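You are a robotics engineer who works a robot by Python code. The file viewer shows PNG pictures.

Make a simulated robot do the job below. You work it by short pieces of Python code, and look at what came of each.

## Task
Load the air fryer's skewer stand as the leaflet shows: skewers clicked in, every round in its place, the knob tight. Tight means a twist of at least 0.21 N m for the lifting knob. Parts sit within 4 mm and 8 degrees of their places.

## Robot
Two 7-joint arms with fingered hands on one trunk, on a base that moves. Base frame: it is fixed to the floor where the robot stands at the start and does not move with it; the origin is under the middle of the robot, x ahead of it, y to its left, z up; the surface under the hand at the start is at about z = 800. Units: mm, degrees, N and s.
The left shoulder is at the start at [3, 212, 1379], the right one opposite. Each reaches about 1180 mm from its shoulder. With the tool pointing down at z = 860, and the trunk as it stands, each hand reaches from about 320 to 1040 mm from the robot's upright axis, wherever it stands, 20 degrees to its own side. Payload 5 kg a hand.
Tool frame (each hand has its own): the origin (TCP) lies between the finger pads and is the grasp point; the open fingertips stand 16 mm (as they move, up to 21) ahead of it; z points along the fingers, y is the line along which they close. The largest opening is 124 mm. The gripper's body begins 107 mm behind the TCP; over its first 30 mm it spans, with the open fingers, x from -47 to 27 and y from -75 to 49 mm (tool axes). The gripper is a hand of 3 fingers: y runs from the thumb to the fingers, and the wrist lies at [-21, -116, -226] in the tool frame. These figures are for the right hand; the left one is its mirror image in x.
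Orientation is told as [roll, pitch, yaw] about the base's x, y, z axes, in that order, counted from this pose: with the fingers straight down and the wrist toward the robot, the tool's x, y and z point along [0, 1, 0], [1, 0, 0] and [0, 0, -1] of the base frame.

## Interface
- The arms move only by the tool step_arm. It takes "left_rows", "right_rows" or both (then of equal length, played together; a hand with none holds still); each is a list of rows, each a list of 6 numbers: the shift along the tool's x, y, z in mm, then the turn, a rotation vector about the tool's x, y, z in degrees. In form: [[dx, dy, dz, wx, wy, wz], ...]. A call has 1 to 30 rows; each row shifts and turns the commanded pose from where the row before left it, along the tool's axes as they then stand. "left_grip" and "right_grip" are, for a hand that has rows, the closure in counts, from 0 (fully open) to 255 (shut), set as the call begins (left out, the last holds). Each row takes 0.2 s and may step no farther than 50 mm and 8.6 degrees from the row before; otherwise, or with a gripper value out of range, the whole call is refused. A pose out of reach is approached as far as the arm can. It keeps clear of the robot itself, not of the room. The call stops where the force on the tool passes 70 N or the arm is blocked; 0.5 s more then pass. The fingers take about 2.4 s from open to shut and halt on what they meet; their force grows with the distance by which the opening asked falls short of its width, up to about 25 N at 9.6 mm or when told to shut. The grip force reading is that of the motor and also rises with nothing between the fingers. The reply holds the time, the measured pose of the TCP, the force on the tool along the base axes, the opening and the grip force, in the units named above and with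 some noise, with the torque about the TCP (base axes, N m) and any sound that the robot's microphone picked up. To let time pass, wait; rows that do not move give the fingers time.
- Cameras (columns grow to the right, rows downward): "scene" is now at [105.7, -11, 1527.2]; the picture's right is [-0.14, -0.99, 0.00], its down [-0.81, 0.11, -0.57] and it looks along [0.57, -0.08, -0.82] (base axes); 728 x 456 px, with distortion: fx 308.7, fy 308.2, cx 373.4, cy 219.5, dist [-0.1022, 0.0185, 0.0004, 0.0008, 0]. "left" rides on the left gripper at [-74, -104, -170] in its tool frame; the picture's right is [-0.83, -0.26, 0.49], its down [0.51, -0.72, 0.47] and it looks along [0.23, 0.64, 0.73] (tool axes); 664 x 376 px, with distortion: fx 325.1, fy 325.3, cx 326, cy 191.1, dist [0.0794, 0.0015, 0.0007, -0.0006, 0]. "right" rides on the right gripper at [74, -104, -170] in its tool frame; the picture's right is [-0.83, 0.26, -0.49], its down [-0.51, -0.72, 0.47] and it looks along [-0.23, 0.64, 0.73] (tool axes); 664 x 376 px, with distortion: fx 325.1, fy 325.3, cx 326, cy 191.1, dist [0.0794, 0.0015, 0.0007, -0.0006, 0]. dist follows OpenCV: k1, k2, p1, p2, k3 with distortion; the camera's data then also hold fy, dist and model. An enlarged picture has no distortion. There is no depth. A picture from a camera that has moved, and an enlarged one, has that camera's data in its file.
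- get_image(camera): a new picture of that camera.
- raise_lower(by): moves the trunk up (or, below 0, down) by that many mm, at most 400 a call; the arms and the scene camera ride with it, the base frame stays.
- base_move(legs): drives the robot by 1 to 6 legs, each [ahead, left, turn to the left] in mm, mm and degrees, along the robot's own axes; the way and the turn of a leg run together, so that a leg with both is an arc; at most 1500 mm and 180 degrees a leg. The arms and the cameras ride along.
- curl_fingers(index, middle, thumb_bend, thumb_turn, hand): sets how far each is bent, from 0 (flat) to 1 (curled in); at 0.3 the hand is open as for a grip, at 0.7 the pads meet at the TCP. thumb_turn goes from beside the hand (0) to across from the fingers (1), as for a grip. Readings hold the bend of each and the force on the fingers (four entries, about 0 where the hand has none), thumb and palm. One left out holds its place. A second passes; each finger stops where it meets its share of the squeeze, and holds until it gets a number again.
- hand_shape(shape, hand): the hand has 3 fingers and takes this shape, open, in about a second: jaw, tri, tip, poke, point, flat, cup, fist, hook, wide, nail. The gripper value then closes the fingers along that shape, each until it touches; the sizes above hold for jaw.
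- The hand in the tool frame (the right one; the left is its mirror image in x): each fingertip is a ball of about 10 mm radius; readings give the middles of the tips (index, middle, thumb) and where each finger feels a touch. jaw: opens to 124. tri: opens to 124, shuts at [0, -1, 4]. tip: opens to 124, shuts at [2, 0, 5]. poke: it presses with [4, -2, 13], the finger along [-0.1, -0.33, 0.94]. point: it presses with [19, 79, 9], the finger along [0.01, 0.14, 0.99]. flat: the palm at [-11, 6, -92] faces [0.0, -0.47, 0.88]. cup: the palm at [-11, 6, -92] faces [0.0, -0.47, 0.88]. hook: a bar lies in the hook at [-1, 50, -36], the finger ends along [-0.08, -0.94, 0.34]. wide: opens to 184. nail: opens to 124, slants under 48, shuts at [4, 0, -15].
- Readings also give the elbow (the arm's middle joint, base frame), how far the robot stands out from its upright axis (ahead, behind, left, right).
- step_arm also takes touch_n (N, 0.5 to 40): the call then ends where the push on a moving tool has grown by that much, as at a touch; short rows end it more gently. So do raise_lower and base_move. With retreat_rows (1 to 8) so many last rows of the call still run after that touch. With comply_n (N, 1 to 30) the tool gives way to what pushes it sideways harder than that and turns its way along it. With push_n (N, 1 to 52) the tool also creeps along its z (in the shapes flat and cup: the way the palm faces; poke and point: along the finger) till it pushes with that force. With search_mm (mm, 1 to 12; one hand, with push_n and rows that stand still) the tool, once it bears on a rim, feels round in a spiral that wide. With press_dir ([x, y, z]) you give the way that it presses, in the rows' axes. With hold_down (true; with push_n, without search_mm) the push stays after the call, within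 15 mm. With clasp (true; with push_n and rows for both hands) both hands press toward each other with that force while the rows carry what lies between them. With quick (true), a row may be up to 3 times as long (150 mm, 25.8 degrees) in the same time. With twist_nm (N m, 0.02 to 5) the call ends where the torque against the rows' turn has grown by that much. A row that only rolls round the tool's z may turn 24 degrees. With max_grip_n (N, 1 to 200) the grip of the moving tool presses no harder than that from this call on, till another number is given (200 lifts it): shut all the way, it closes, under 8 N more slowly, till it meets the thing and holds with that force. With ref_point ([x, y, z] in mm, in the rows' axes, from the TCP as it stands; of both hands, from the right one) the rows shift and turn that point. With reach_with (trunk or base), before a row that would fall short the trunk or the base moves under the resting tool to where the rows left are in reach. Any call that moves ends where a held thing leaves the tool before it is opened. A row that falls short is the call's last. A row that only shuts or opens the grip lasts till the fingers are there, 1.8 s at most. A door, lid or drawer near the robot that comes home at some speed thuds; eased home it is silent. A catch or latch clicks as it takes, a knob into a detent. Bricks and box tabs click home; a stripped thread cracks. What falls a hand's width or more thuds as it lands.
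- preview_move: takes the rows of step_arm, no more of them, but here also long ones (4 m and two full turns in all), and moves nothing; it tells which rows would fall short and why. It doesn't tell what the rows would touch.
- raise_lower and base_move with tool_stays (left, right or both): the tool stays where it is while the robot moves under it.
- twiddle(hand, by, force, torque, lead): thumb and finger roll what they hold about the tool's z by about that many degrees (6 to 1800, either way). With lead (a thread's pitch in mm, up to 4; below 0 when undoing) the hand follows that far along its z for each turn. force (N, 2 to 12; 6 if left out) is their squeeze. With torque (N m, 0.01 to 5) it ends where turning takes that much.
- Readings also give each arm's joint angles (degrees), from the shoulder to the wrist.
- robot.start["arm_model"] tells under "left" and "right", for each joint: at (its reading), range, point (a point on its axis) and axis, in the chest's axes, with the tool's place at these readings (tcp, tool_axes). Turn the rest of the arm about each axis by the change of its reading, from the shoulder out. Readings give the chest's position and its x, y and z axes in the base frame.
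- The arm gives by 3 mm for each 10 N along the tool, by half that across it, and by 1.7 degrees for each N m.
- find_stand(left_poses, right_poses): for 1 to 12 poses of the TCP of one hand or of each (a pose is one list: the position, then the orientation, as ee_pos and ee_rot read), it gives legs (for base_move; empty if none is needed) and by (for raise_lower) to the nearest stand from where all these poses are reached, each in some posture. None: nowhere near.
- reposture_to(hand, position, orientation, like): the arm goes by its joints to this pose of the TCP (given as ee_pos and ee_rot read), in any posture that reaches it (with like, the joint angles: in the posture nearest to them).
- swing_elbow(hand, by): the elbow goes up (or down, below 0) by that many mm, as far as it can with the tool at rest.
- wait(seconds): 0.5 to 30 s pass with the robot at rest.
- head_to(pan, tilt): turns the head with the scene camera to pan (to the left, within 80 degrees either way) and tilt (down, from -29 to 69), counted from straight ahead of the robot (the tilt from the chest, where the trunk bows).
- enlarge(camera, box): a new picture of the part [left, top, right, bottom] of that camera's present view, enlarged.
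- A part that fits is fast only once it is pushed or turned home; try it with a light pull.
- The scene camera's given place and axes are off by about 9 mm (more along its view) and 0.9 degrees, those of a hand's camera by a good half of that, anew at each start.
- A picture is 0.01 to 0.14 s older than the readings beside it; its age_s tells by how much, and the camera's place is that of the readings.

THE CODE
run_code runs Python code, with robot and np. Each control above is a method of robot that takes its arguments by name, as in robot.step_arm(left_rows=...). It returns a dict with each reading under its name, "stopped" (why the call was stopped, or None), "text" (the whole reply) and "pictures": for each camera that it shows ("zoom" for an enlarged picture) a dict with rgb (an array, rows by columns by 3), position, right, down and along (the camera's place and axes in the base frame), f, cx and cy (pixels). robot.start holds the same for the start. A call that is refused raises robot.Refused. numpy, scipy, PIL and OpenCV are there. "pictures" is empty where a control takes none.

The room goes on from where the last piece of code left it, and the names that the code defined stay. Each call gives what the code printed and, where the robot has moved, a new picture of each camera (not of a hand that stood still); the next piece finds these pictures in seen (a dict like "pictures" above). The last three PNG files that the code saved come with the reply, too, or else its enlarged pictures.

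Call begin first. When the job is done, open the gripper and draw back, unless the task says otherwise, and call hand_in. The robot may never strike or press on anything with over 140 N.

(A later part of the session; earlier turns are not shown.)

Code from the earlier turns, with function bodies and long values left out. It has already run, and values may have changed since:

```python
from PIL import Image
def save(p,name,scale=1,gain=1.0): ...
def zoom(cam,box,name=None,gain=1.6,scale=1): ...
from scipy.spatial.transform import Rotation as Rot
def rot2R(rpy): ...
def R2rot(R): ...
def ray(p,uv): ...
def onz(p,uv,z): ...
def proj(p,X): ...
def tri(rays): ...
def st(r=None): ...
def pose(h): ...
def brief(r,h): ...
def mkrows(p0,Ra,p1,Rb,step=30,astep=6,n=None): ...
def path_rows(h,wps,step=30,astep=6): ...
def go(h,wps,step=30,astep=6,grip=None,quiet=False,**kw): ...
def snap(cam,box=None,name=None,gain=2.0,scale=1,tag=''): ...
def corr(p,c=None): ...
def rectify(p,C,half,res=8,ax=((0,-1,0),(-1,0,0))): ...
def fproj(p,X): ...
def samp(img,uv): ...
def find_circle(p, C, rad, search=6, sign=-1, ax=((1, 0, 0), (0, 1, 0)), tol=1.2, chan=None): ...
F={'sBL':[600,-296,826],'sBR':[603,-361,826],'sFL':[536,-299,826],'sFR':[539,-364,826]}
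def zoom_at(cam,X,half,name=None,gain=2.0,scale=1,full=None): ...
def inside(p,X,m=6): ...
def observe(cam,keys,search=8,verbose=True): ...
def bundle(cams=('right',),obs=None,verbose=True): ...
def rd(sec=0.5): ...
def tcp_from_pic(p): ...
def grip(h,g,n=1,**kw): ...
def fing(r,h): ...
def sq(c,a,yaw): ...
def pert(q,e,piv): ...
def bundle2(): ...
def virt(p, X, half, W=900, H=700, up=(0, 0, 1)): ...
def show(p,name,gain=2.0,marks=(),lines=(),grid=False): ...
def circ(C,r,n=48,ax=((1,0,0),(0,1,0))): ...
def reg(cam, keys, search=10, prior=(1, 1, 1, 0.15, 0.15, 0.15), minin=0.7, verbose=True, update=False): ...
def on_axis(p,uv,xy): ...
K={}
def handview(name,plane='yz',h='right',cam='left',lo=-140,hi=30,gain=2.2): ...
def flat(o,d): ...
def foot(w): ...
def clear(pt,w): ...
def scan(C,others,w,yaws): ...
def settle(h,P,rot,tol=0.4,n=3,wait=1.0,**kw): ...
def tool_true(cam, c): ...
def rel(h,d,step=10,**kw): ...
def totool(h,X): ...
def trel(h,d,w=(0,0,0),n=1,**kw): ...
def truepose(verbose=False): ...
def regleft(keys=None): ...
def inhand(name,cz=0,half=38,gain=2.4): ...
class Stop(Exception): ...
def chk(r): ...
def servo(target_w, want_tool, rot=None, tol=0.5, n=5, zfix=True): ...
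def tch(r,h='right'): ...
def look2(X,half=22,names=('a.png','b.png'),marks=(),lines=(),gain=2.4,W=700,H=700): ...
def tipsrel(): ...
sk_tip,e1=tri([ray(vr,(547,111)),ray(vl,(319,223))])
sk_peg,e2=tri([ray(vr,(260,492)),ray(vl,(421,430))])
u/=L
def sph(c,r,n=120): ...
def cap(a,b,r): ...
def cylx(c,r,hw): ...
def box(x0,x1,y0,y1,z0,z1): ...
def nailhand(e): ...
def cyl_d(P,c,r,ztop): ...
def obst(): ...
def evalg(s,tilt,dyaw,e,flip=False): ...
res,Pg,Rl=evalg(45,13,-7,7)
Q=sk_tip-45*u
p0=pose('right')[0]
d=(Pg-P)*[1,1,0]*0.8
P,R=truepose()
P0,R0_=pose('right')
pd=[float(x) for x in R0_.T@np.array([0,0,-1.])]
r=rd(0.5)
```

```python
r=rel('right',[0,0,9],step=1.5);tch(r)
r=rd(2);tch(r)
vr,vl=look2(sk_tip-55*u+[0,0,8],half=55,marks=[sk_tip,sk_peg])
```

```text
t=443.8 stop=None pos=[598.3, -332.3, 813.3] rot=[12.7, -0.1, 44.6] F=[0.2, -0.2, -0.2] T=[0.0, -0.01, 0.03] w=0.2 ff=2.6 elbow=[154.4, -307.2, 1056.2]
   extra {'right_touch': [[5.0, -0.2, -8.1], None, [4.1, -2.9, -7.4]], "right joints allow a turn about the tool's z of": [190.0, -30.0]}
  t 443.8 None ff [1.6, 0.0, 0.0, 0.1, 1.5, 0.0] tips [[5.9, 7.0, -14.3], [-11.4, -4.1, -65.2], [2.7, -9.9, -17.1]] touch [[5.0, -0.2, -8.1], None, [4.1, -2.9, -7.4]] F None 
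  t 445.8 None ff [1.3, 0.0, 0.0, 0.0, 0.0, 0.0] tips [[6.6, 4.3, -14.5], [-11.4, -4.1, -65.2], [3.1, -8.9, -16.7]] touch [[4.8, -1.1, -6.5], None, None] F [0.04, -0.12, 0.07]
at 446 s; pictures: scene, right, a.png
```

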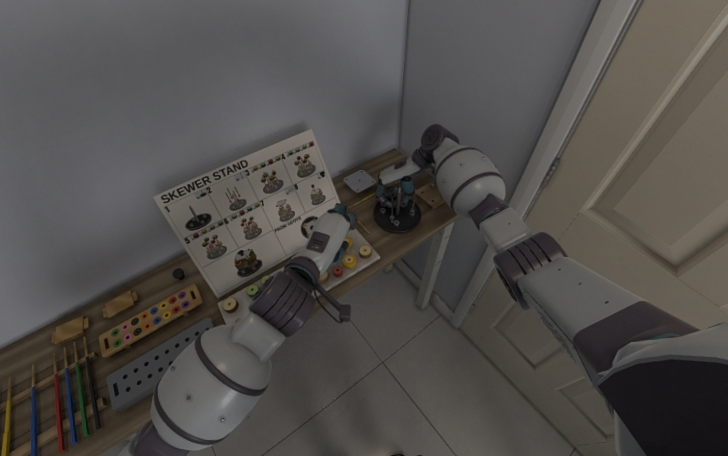

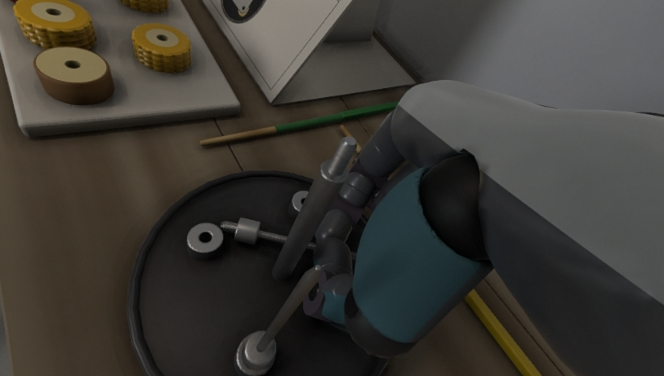

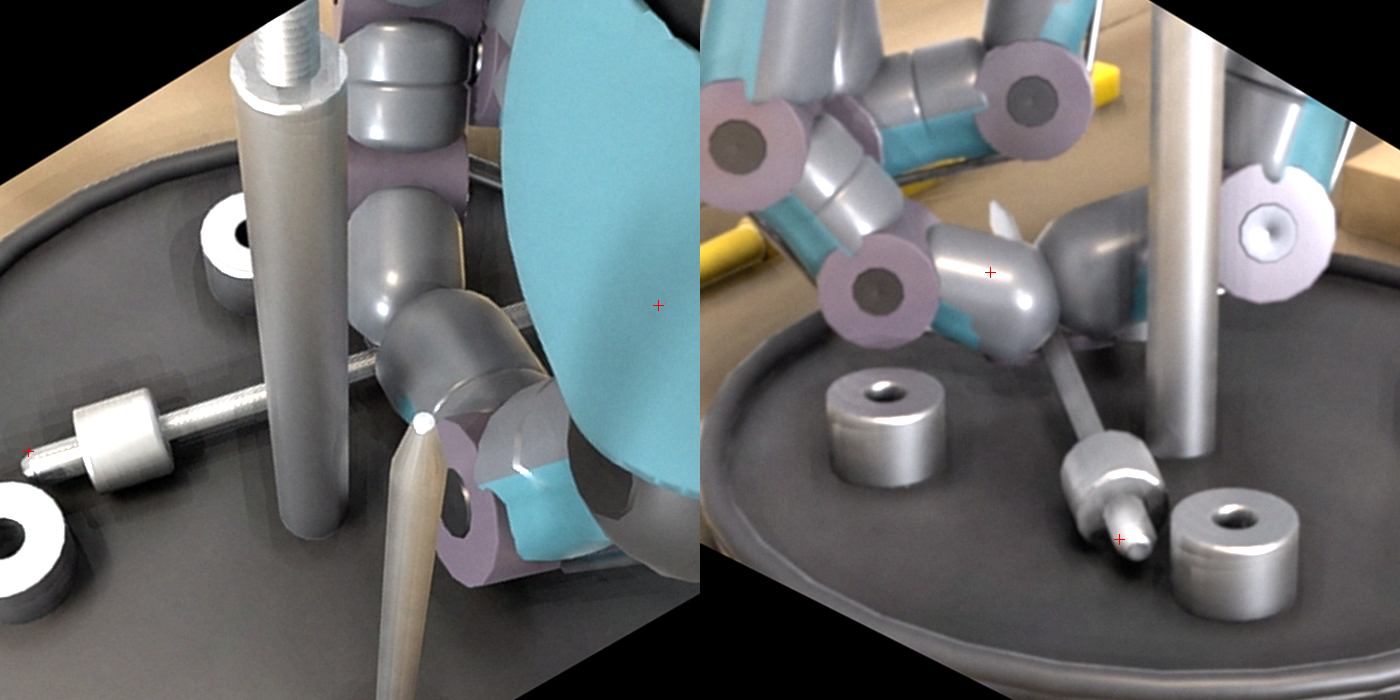

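```python
for f in [9,14,20]:
    r=grip('right',255,4,max_grip_n=f);tch(r);r=rd(1);tch(r)
vr,vl=look2(sk_tip-55*u+[0,0,8],half=45,marks=[sk_tip,sk_peg])
```

```text
t 446.8 None ff [3.1, 0.0, 0.0, 0.1, 3.0, 0.0] tips [[5.5, 5.8, -14.1], [-11.9, -4.0, -65.6], [3.1, -8.9, -16.7]] touch [[5.2, -0.2, -5.7], None, [4.7, -2.9, -6.5]] F [-0.08, -0.18, -0.22] 
  t 447.8 None ff [3.2, 0.0, 0.0, 0.0, 3.1, 0.0] tips [[5.5, 5.8, -14.1], [-11.9, -4.0, -65.6], [3.1, -8.9, -16.7]] touch [[4.7, -1.2, -6.4], None, [4.7, -3.1, -6.5]] F [0.2, 0.04, -0.27] 
  t 448.7 None ff [4.4, 0.0, 0.0, 0.0, 4.2, 0.0] tips [[6.9, 5.3, -14.0], [-11.9, -3.0, -70.9], [3.1, -8.9, -16.7]] touch [[6.5, -1.0, -6.8], None, [5.9, -4.2, -7.2]] F [-0.36, 0.02, 0.07] 
  t 449.7 None ff [4.3, 0.0, 0.0, 0.0, 4.3, 0.0] tips [[6.9, 5.3, -14.0], [-11.9, -3.0, -70.9], [3.1, -8.9, -16.7]] touch [[7.3, -0.3, -6.7], None, [6.2, -4.3, -7.2]] F [0.03, 0.17, -0.2] 
  t 450.6 None ff [7.4, 0.0, 0.1, 0.0, 7.5, 0.1] tips [[6.9, 5.3, -14.0], [-11.9, -3.0, -70.9], [3.1, -8.9, -16.7]] touch [[6.5, -0.9, -6.3], None, [6.5, -3.0, -7.8]] F [0.05, 0.3, -0.13] 
  t 451.6 None ff [7.6, 0.0, 0.0, 0.0, 7.5, 0.0] tips [[6.9, 5.3, -14.0], [-11.9, -3.0, -70.9], [3.1, -8.9, -16.7]] touch [[6.1, -1.0, -7.2], None, [5.7, -4.0, -7.4]] F [-0.02, -0.07, -0.44]
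at 452 s; pictures: scene, a.png
```

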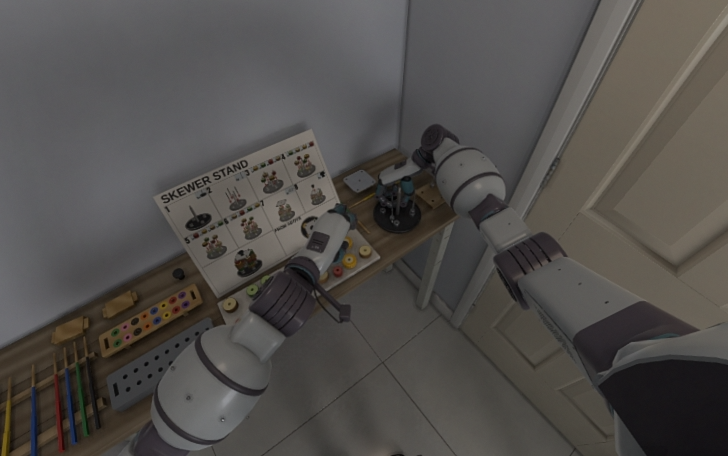

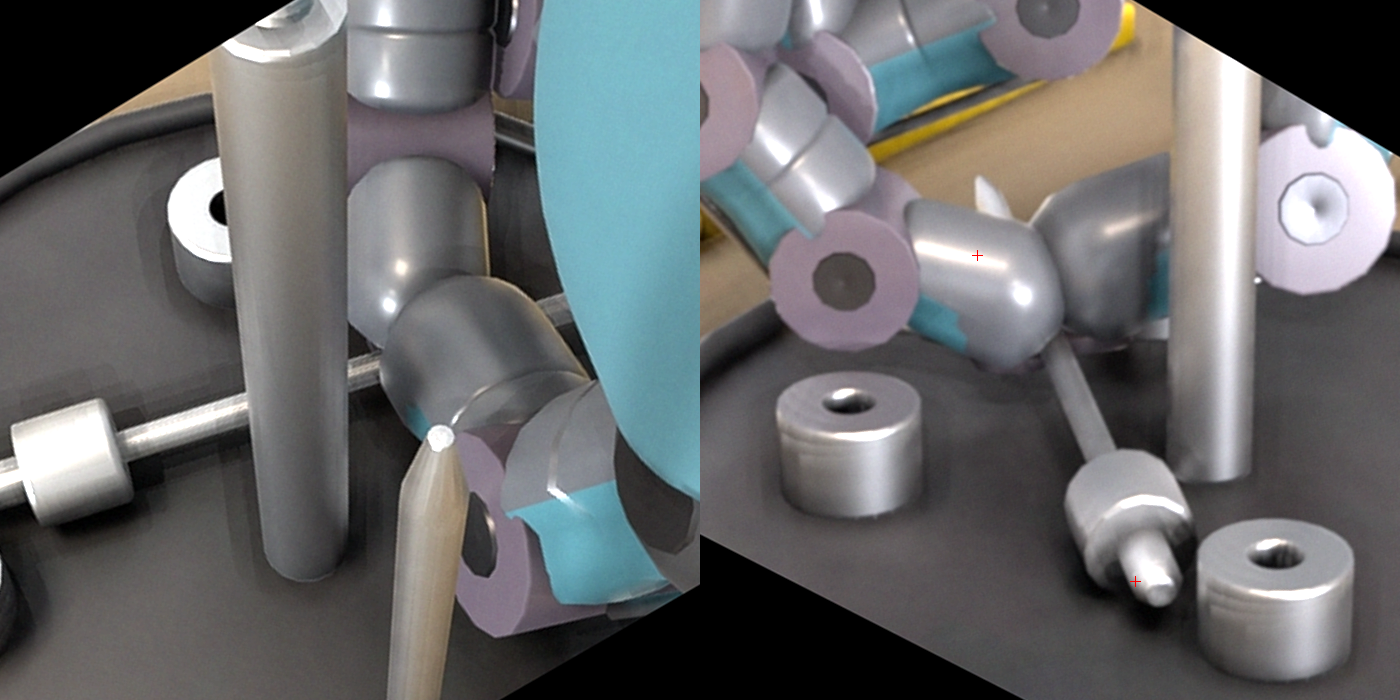

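```python
r=rel('right',[0,0,7],step=1.5);tch(r)
for i in range(3): r=rd(2);tch(r)
vr,vl=look2(sk_tip-65*u+[0,0,12],half=50,marks=[sk_tip,sk_peg])
```

```text
t=452.9 stop=None pos=[598.2, -333.7, 819.3] rot=[12.8, -0.1, 44.6] F=[-0.2, -0.3, -0.6] T=[-0.03, -0.03, -0.01] w=0.2 ff=8.9 elbow=[150.3, -304.4, 1053.0]
   extra {'right_touch': [[6.1, -0.3, -7.0], None, [6.1, -2.5, -7.0]], "right joints allow a turn about the tool's z of": [200.0, -40.0]}
  t 452.9 None ff [7.7, 0.0, 0.0, 0.0, 7.5, 0.0] tips [[6.9, 5.3, -14.0], [-11.9, -3.0, -70.9], [3.1, -8.9, -16.7]] touch [[6.1, -0.3, -7.0], None, [6.1, -2.5, -7.0]] F None 
  t 454.9 None ff [7.6, 0.0, 0.0, 0.1, 7.4, 0.1] tips [[6.9, 5.3, -14.0], [-11.9, -3.0, -70.9], [3.1, -8.9, -16.7]] touch [[6.4, -1.6, -7.2], None, [6.5, -2.9, -7.4]] F [-0.11, -0.02, -0.25] 
  t 456.9 None ff [7.6, 0.0, 0.0, 0.0, 7.5, 0.0] tips [[6.9, 5.3, -14.0], [-11.9, -3.0, -70.9], [3.1, -8.9, -16.7]] touch [[5.9, -1.5, -6.7], None, [6.2, -2.2, -7.0]] F [-0.01, 0.05, -0.21] 
  t 458.9 None ff [7.7, 0.1, 0.0, 0.1, 7.5, 0.1] tips [[6.9, 5.3, -14.0], [-11.9, -3.0, -70.9], [3.1, -8.9, -16.7]] touch [[6.3, -1.2, -6.9], None, [5.4, -3.2, -7.0]] F [-0.12, 0.15, -0.27]
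at 459 s; pictures: scene, right, a.png
```

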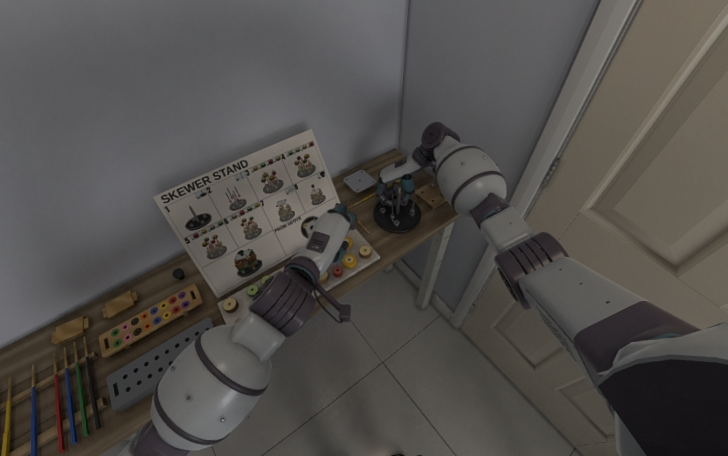

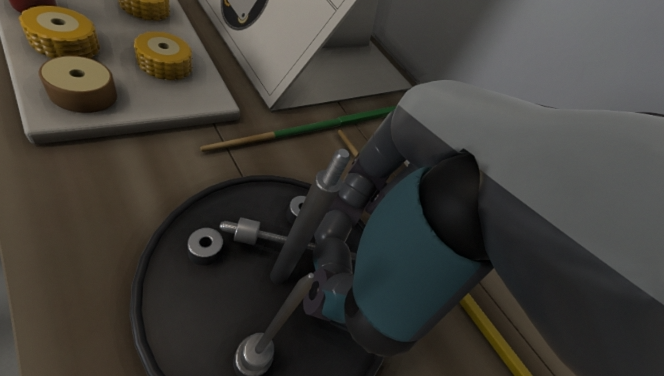

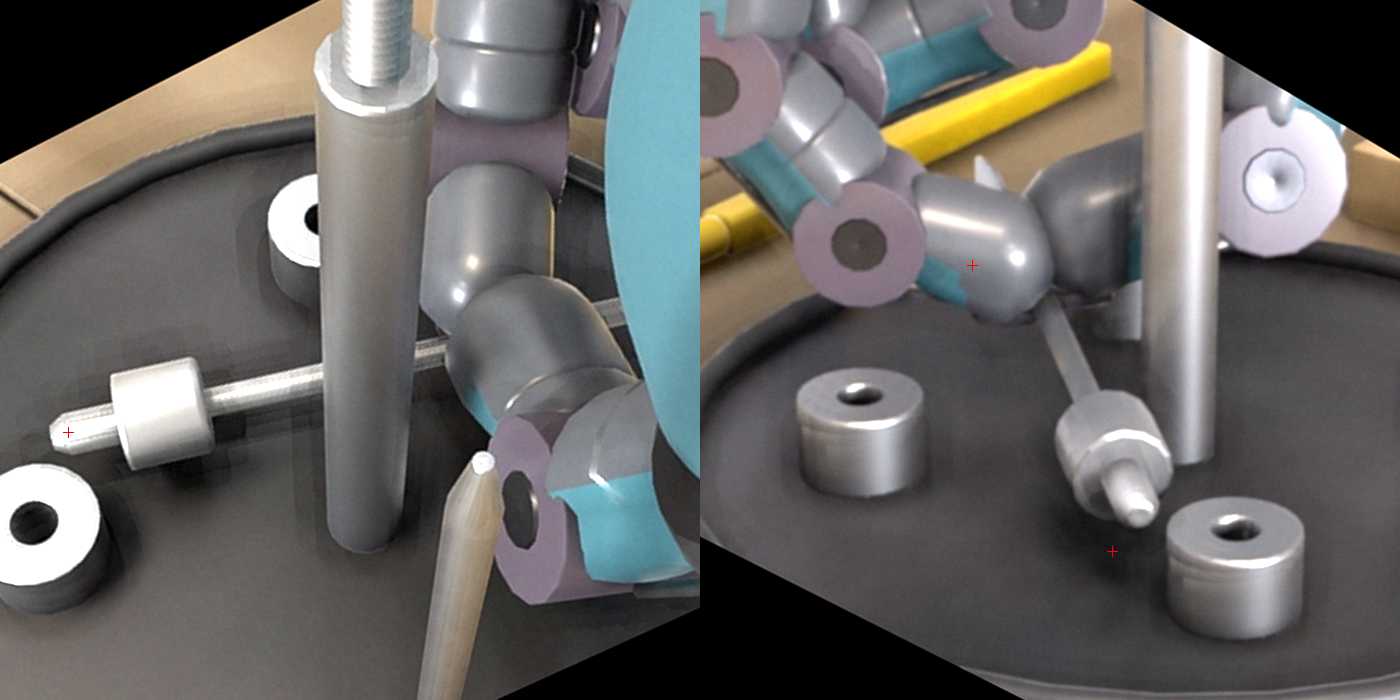

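```python
P,R=truepose()
pe,e=tri([ray(vr,(53,433)),ray(vl,(437,513))]);print(pe,e)
pe_t=R.T@(pe-P)
# tip: on left ray, 107.5 from peg end, in the plane of the rod seen from right
o,d=ray(vl,(280,158));o1,d1=ray(vr,(53,433));_,d2=ray(vr,(615,311));nrm=np.cross(d1,d2);tp=o+d*((o1-o)@nrm)/(d@nrm)
print(tp,np.linalg.norm(tp-pe))
ut=R.T@(tp-pe);ut/=np.linalg.norm(ut);print('peg end tool',pe_t,'dir',ut,'at pinch',pe_t+ut*63)
def upright(ut,phi):
    # tool orientation with rod dir ut vertical and tool -z heading to azimuth phi
    b=np.array([0,0,-1.]);b-=ut*(b@ut);b/=np.linalg.norm(b)
    T=np.stack([b,np.cross(ut,b),ut],1);hb=np.array([np.cos(np.radians(phi)),np.sin(np.radians(phi)),0])
    return np.stack([hb,np.cross([0,0,1],hb),[0,0,1.]],1)@T.T
Ru=upright(ut,160);Pu=F['sFL']-Ru@pe_t;print(Pu,R2rot(Ru),'wrist',Pu+Ru@np.array([-21,-116,-226]),'cam',Pu+Ru@np.array([74,-104,-170]))
p0=pose('right')[0]
wp=[(p0+[0,0,150],None),(Pu+[0,0,100],Ru),(Pu+[0,0,-10],Ru)]
print(robot.preview_move(right_rows=path_rows('right',wp,step=50,astep=6))['text'])
```

```text
[ 545.47 -292.01  826.12] [0.017980291419253155, 0.017980291419222742]
[ 631.22 -358.2   833.15] 108.55398305886699
peg end tool [66.87 -8.99  8.35] dir [-0.95  0.13 -0.28] at pinch [ 7.02 -0.5  -9.39]
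[ 544.79 -303.44  891.42] [-73.49  -7.75  67.71] wrist [ 301.91 -340.4   959.36] cam [ 336.59 -326.18  854.96]
every row is in reach
right fingertips at the last pose, as now bent (base frame): [[533.0, -291.0, 879.0], [483.0, -285.0, 913.0], [526.0, -304.0, 882.0]]
at 459 s; pictures: scene, 1520_zoom.png, 1521_zoom.png, 1522_zoom.png
```

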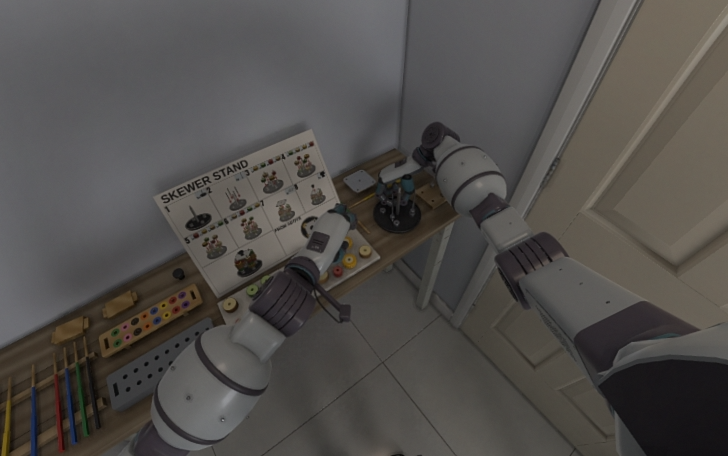

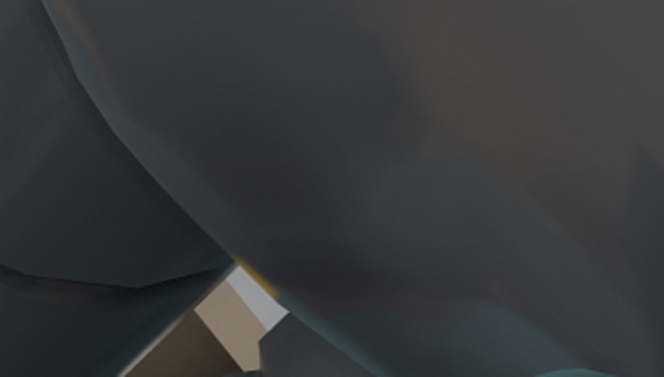

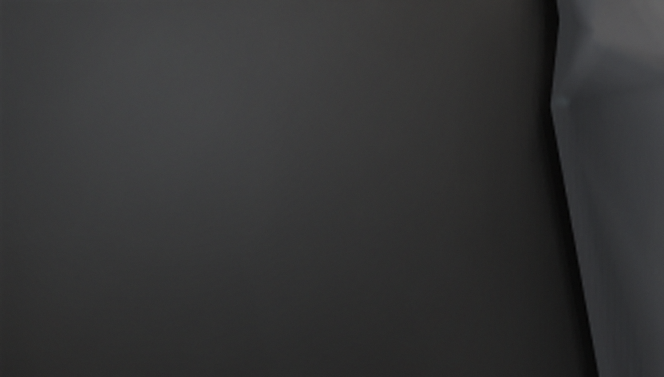

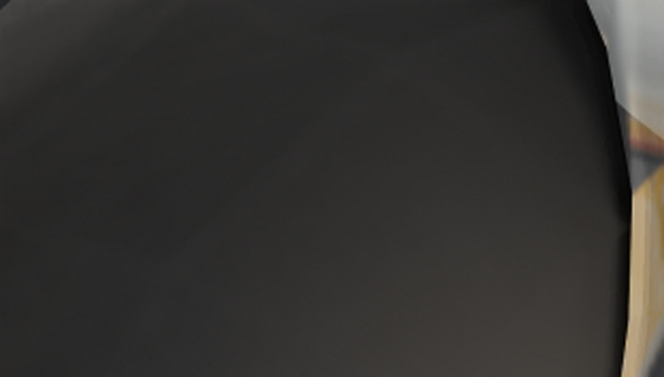

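```python
r=chk(go('right',[(p0+[1.5,-1.5,20],None),(p0+[1.5,-1.5,150],None)],step=5,touch_n=3,quiet=True));tch(r)
def go_parts(h,P1,R1,parts=3,ymin=-460,**kw):
    Pa,Ra=pose(h);rv=Rot.from_matrix(Ra.T@R1).as_rotvec()
    for i in range(1,parts+1):
        f=i/parts;r=chk(go(h,[(Pa+(np.array(P1)-Pa)*f,Ra@Rot.from_rotvec(rv*f).as_matrix())],quiet=True,**kw))
        print('  elbow',r[h+'_elbow'],r[h+'_finger forces'],r[h+'_joint angles'])
        if h=='right' and r['right_elbow'][1]<ymin: raise Stop('elbow near wall')
    return r
r=go_parts('right',Pu+[0,0,100],Ru,parts=4,step=6,astep=2.5);tch(r)
r=chk(go('right',[(Pu+[0,0,25],Ru)],step=5,touch_n=2.5));r=rd(1.5);tch(r)
snap('right',name='b.png');snap('left',name='c.png');
```

```text
t 466.0 None ff [8.9, 0.0, 0.0, 0.0, 8.4, 0.0] tips [[5.8, 4.3, -13.8], [-11.9, -3.0, -70.9], [3.1, -8.9, -16.7]] touch [[5.9, 0.8, -5.4], None, [4.9, -3.4, -6.8]] F None 
  elbow [79.4, -341.2, 1038.0] [8.8, 0.0, 0.0, 0.0, 8.4, 0.1] [41.5, 25.7, -17.7, 88.1, 64.6, -83.0, -55.1]
  elbow [4.4, -325.4, 1006.4] [0.1, 0.0, 0.0, 0.0, 0.0, 0.0] [30.7, 28.5, -14.5, 101.6, 60.9, -68.5, -66.2]
  elbow [-63.8, -304.8, 974.7] [0.0, 0.0, 0.0, 0.0, 0.0, 0.1] [19.6, 29.2, -11.6, 109.0, 60.9, -50.5, -84.4]
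  elbow [-125.6, -287.6, 966.4] [0.1, 0.0, 0.0, 0.0, 0.0, 0.1] [11.3, 30.7, -11.0, 110.6, 74.8, -32.8, -114.6]
  t 474.8 None ff [0.1, 0.0, 0.0, 0.0, 0.0, 0.1] tips [[7.6, 4.9, -14.1], [-12.1, -3.7, -65.3], [3.0, -7.8, -17.4]] touch None F None 
t=478.5 stop=None pos=[545.2, -302.3, 916.5] rot=[-73.5, -8.0, 68.1] F=[-0.2, -0.5, 0.1] T=[0.0, 0.0, 0.01] w=0.2 ff=5.4 elbow=[-131.4, -267.1, 956.6]
   extra {"right joints allow a turn about the tool's z of": [60.0, -230.0]}
  t 480.0 None ff [0.2, 0.1, 0.0, 0.1, 0.1, 0.0] tips [[7.6, 4.9, -14.1], [-12.1, -3.7, -65.3], [3.0, -7.8, -17.4]] touch None F [0.08, 0.1, -0.37]
at 480 s; pictures: scene, right, b.png, c.png
```

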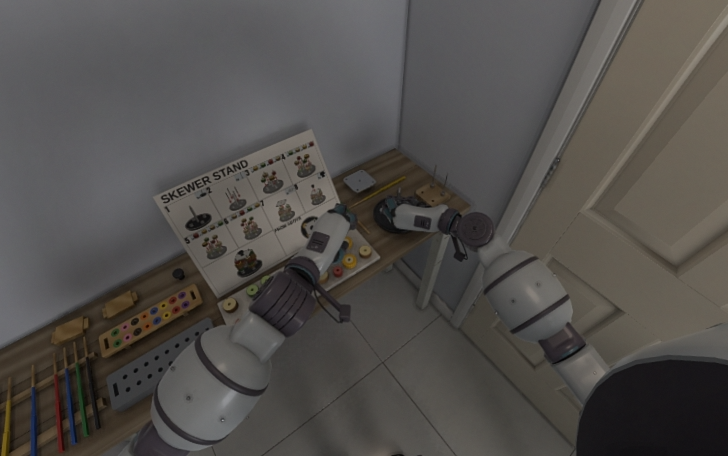

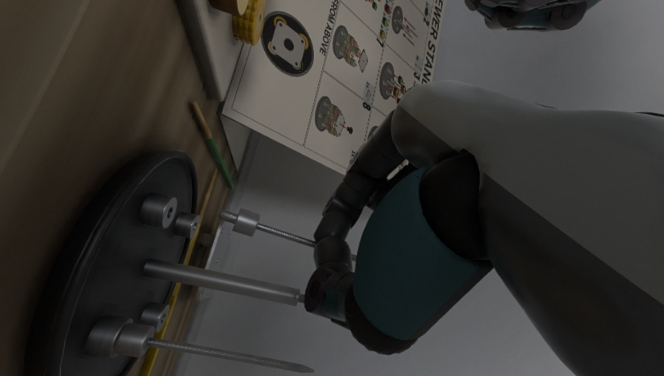

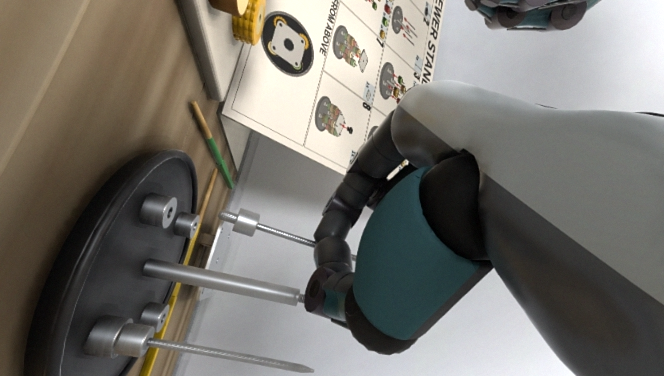

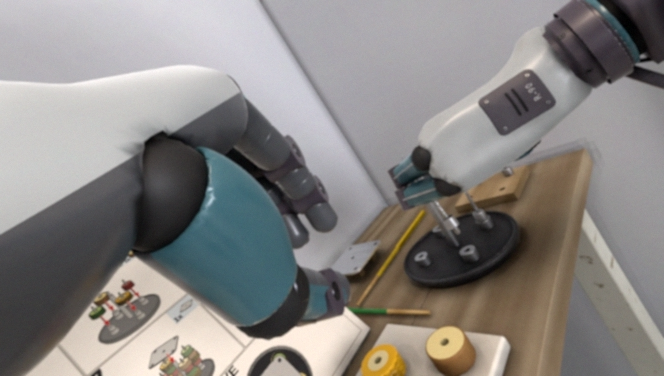

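```python
def look3(X,half=22,name='a.png',marks=(),lines=(),gain=2.4,W=700,H=800):
    vr=virt(corr(zoom_at('right',X,half*1.2)),X,half,W=W,H=H);vl=virt(corr(zoom_at('left',X,half*1.2)),X,half,W=W,H=H)
    a=show(vr,None,gain,marks,lines);b=show(vl,None,gain,marks,lines)
    Image.fromarray(np.hstack([a,b])).save(name)
    return vr,vl
regleft()
vr,vl=look3(F['sFL']+[0,0,40],half=55,marks=[F['sFL']],lines=[[F['sFL']+[0,0,3],F['sFL']+[0,0,100]]])
```

```text
at 480 s; pictures: a.png
```

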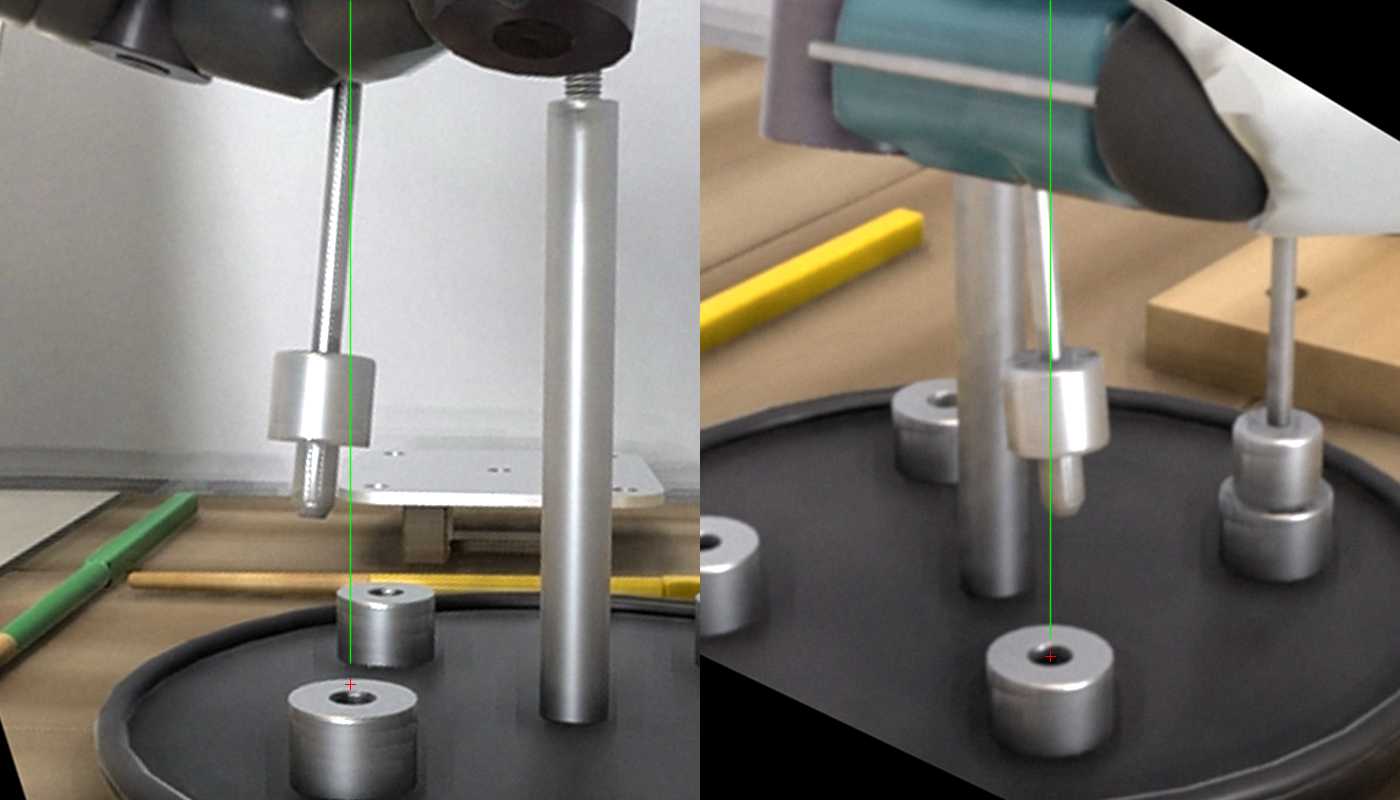

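```python
def anchor(v,uv,X):
    o,d=ray(v,uv);q=dict(v);X=np.array(X);q['position']=o+(X-o)-d*((X-o)@d);return q
def axis2(vr,vl,r0,r1,l0,l1):
    pe,e=tri([ray(vr,r0),ray(vl,l0)])
    n1=np.cross(ray(vr,r0)[1],ray(vr,r1)[1]);n2=np.cross(ray(vl,l0)[1],ray(vl,l1)[1]);d=np.cross(n1,n2);d/=np.linalg.norm(d)
    return pe,d*np.sign(d[2]),e
def rot_to_z(d):
    ax=np.cross(d,[0,0,1.]);s=np.linalg.norm(ax);return Rot.from_rotvec(ax/s*np.arcsin(s)).as_matrix()
v2=anchor(vr,(353,697),F['sFL'])
pe,d,e=axis2(v2,vl,(313,516),(345,85),(364,513),(339,190));print(pe-F['sFL'],d,e,np.degrees(np.arccos(d[2])))
P,R=pose('right');Dm=rot_to_z(d)
P1=F['sFL']+[0,0,6]+Dm@(P-pe)
r=chk(go('right',[(P1+[0,0,12],Dm@R),(P1,None)],step=2,astep=1.5,touch_n=2));r=rd(1.2);tch(r)
vr,vl=look3(F['sFL']+[0,0,22],half=36,marks=[F['sFL']],lines=[[F['sFL']+[0,0,3],F['sFL']+[0,0,100]]])
```

```text
[-5.86  4.68 26.44] [ 0.13 -0.06  0.99] [0.15547987930596635, 0.1554798793059507] 8.298696102801788
t=482.8 stop=None pos=[542.0, -303.4, 897.3] rot=[-81.9, -7.6, 69.3] F=[0.0, 0.2, -0.1] T=[-0.02, -0.04, -0.03] w=0.2 ff=5.3 elbow=[-133.2, -213.0, 930.2]
   extra {"right joints allow a turn about the tool's z of": [60.0, -230.0]}
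  t 484.0 None ff [0.0, 0.0, 0.0, 0.0, 0.0, 0.0] tips [[7.6, 4.9, -14.1], [-12.1, -3.7, -65.3], [3.0, -7.8, -17.4]] touch None F [-0.09, 0.09, -0.28]
at 484 s; pictures: scene, right, a.png
```

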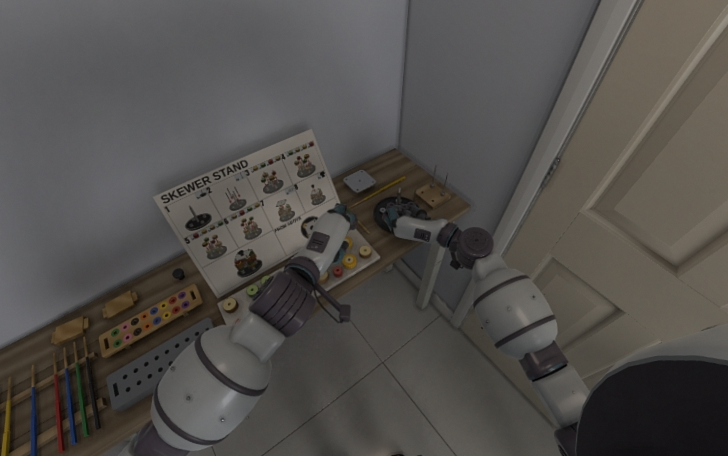

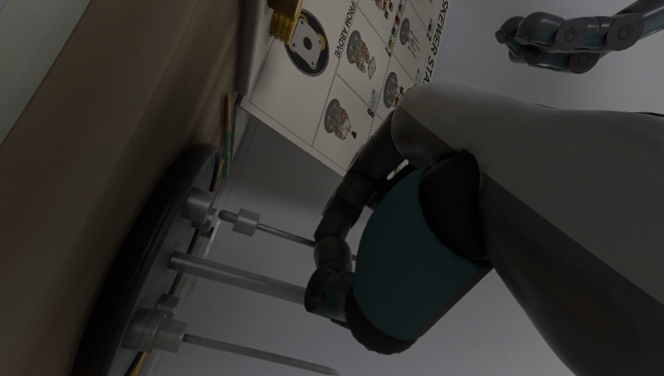

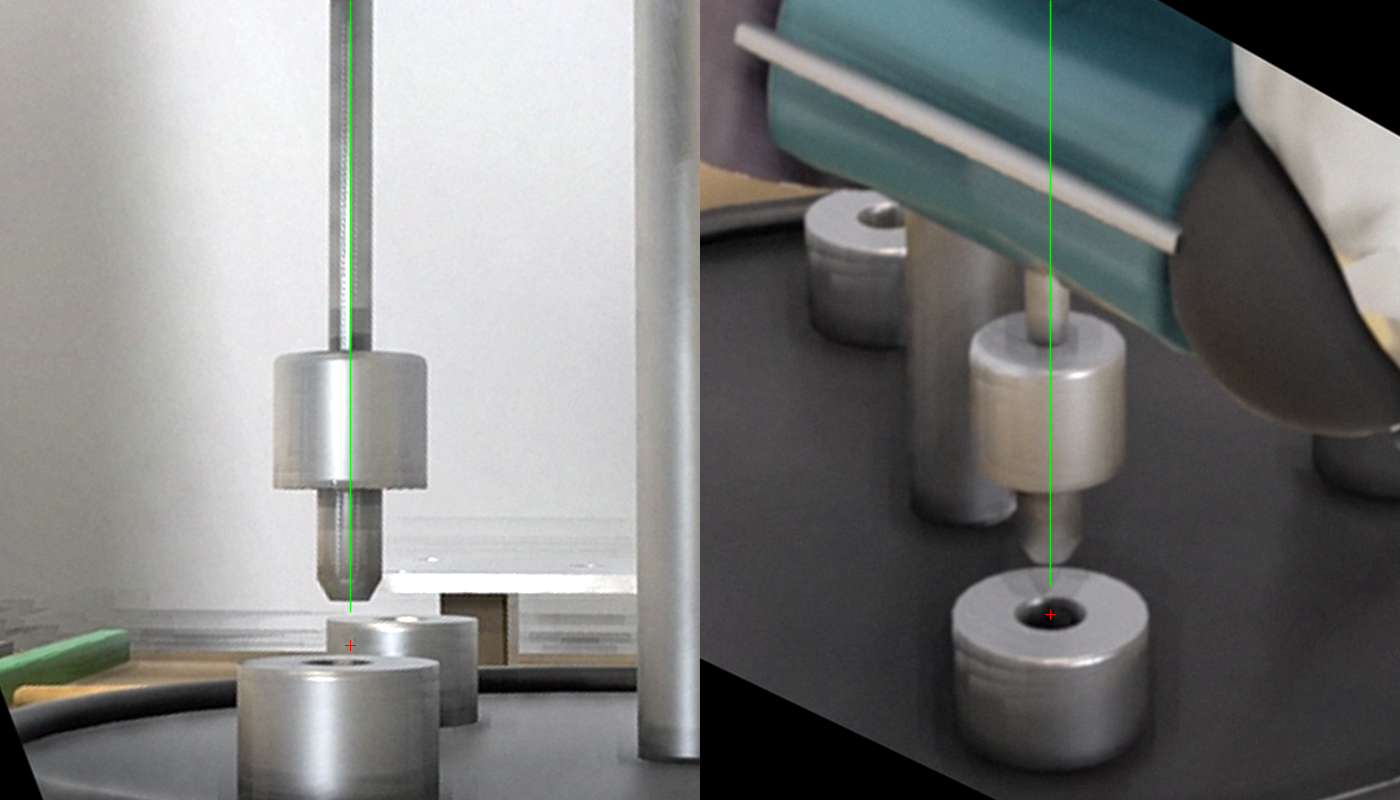

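```python
v2=anchor(vr,(338,662),F['sFL'])
pe,e=tri([ray(v2,(350,600)),ray(vl,(351,557))]);dd=F['sFL']-pe;print(dd,e)
p0=pose('right')[0]
r=go('right',[(p0+[dd[0],dd[1],-2],None),(p0+[dd[0],dd[1],-19],None)],step=1,touch_n=3.5);tch(r);r=rd(0.7);tch(r)
vr,vl=look3(F['sFL']+[0,0,22],half=36,marks=[F['sFL']],lines=[[F['sFL']+[0,0,3],F['sFL']+[0,0,100]]])
```

```text
[-0.58  0.96 -5.46] [0.061989309835391214, 0.06198930983545886]
t=488.6 stop=stopped in row 20 (right hand): the force on the tool changed by as much as was asked; the commanded pose now lies on the row's line, as far along as the tool got pos=[541.4, -301.4, 879.6] rot=[-81.9, -7.6, 69.3] F=[0.6, -0.7, 0.2] T=[-0.04, -0.02, -0.02] w=0.2 ff=5.4 elbow=[-128.2, -202.5, 924.3]
   extra {'right_touch': [[7.7, -1.2, -8.5], None, None], "right joints allow a turn about the tool's z of": [60.0, -230.0], 'heard': 'snap', 'stopped in row 20 (right hand)': "the force on the tool changed by as much as was asked; the commanded pose now lies on the row's line, as far along as the tool got"}
  t 488.6 stopped in row 20 (right hand): the force on the tool changed by as much as was asked; the commanded pose now lies on the row's line, as far along as the tool got ff [11.1, 0.1, 0.1, 0.0, 0.0, 0.0] tips [[7.6, 4.9, -14.1], [-12.1, -5.0, -64.2], [3.0, -7.8, -17.4]] touch [[7.7, -1.2, -8.5], None, None] F None snap
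  t 489.3 None ff [11.2, 0.0, 0.0, 0.0, 0.0, 0.1] tips [[7.6, 4.9, -14.1], [-11.9, -4.3, -65.4], [3.0, -7.8, -17.4]] touch [[7.0, -1.1, -8.6], None, None] F [-0.43, -1.04, 1.31]
at 489 s; pictures: scene, right, a.png
```

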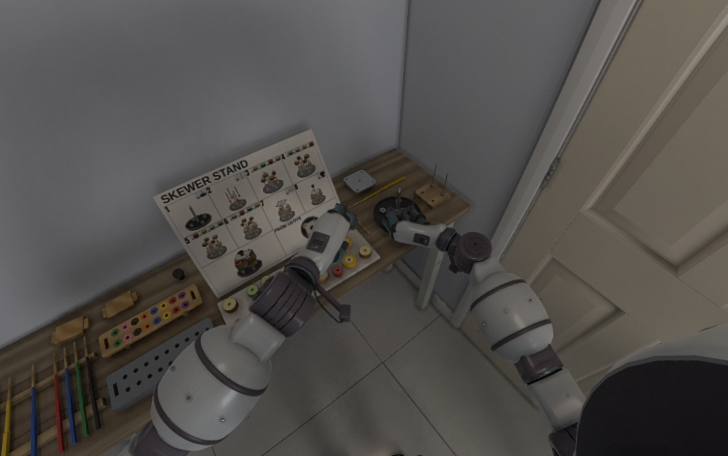

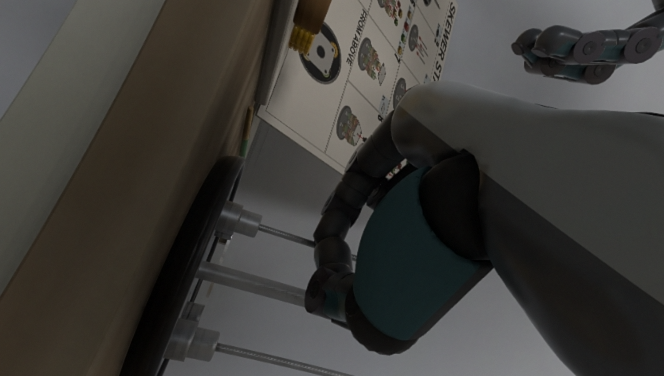

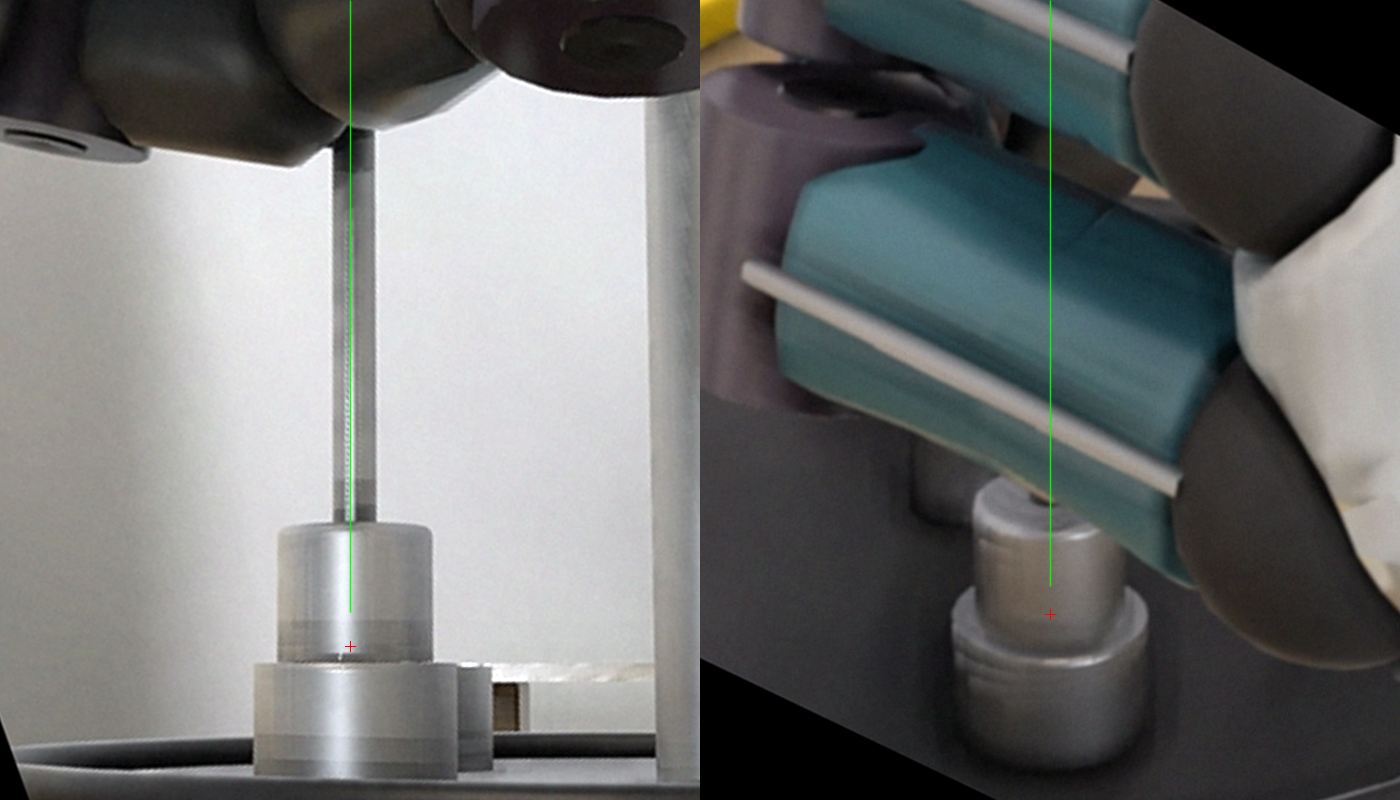

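```python
r=grip('right',215,3,max_grip_n=200);tch(r)
r=chk(trel('right',[0,0,-45],n=6));
p0=pose('right')[0]
r=chk(go('right',[(p0+[0,0,120],None)],step=15,quiet=True))
r=go_parts('right',[500,-400,985],rot2R([0,0,-15]),parts=3,step=15,astep=5)
st(robot.hand_shape(shape='tip',hand='right'));r=grip('right',215,3);rd(1)
cr=reg('right',list(F),search=4)
vr,vl=look2(np.array([568,-499,870]),half=70,marks=[K['BR'],K['FR'],K['BR']+[.4,-.8,87],K['FR']+[.4,-.8,87]],W=700,H=800)
```

```text
t 491.0 None ff [0.0, 0.0, 0.2, 0.0, 0.0, 0.0] tips [[5.1, 20.8, -13.7], [-13.5, -3.9, -56.5], [2.8, -21.1, -16.6]] touch None F [-0.27, -0.43, 0.43] 
  elbow [-104.7, -155.5, 910.8] [0.0, 0.0, 0.0, 0.0, 0.1, 0.0] [6.0, 12.8, 3.0, 120.8, 41.3, -47.2, -75.5]
  elbow [-27.1, -189.5, 924.2] [0.1, 0.1, 0.0, 0.0, 0.0, 0.0] [16.5, 12.9, 1.4, 118.5, 21.2, -69.8, -32.9]
  elbow [59.2, -228.9, 959.2] [0.1, 0.0, 0.0, 0.1, 0.0, 0.1] [28.8, 12.8, 3.9, 106.8, 19.5, -92.2, -7.8]
   sBL [0.21 0.21 0.  ] 8.94 1.0
   sBR [0.23 0.28 0.  ] 8.94 0.97
   sFL [0.25 0.16 0.  ] 8.94 0.72
   sFR [0.31 0.22 0.  ] 8.94 0.72
   pBL [0.1 0.4 0. ] 3.55 0.89
   pBR [0.12 0.44 0.  ] 3.55 0.9
   pFL [0.13 0.32 0.  ] 3.54 0.96
   pFR [0.16 0.38 0.  ] 3.54 0.96
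   pC [0.13 0.38 0.  ] 3.54 0.92
  reg right ['sBL', 'sBR', 'sFL', 'sFR', 'pBL', 'pBR', 'pFL', 'pFR', 'pC'] [ 2.56  1.86  0.94 -0.07  0.58 -0.05] res [-0.01  0.    0.   -0.02  0.   -0.    0.    0.01  0.01  0.    0.   -0.   -0.01  0.    0.    0.   -0.01 -0.  ]
at 506 s; pictures: scene, right, a.png
```

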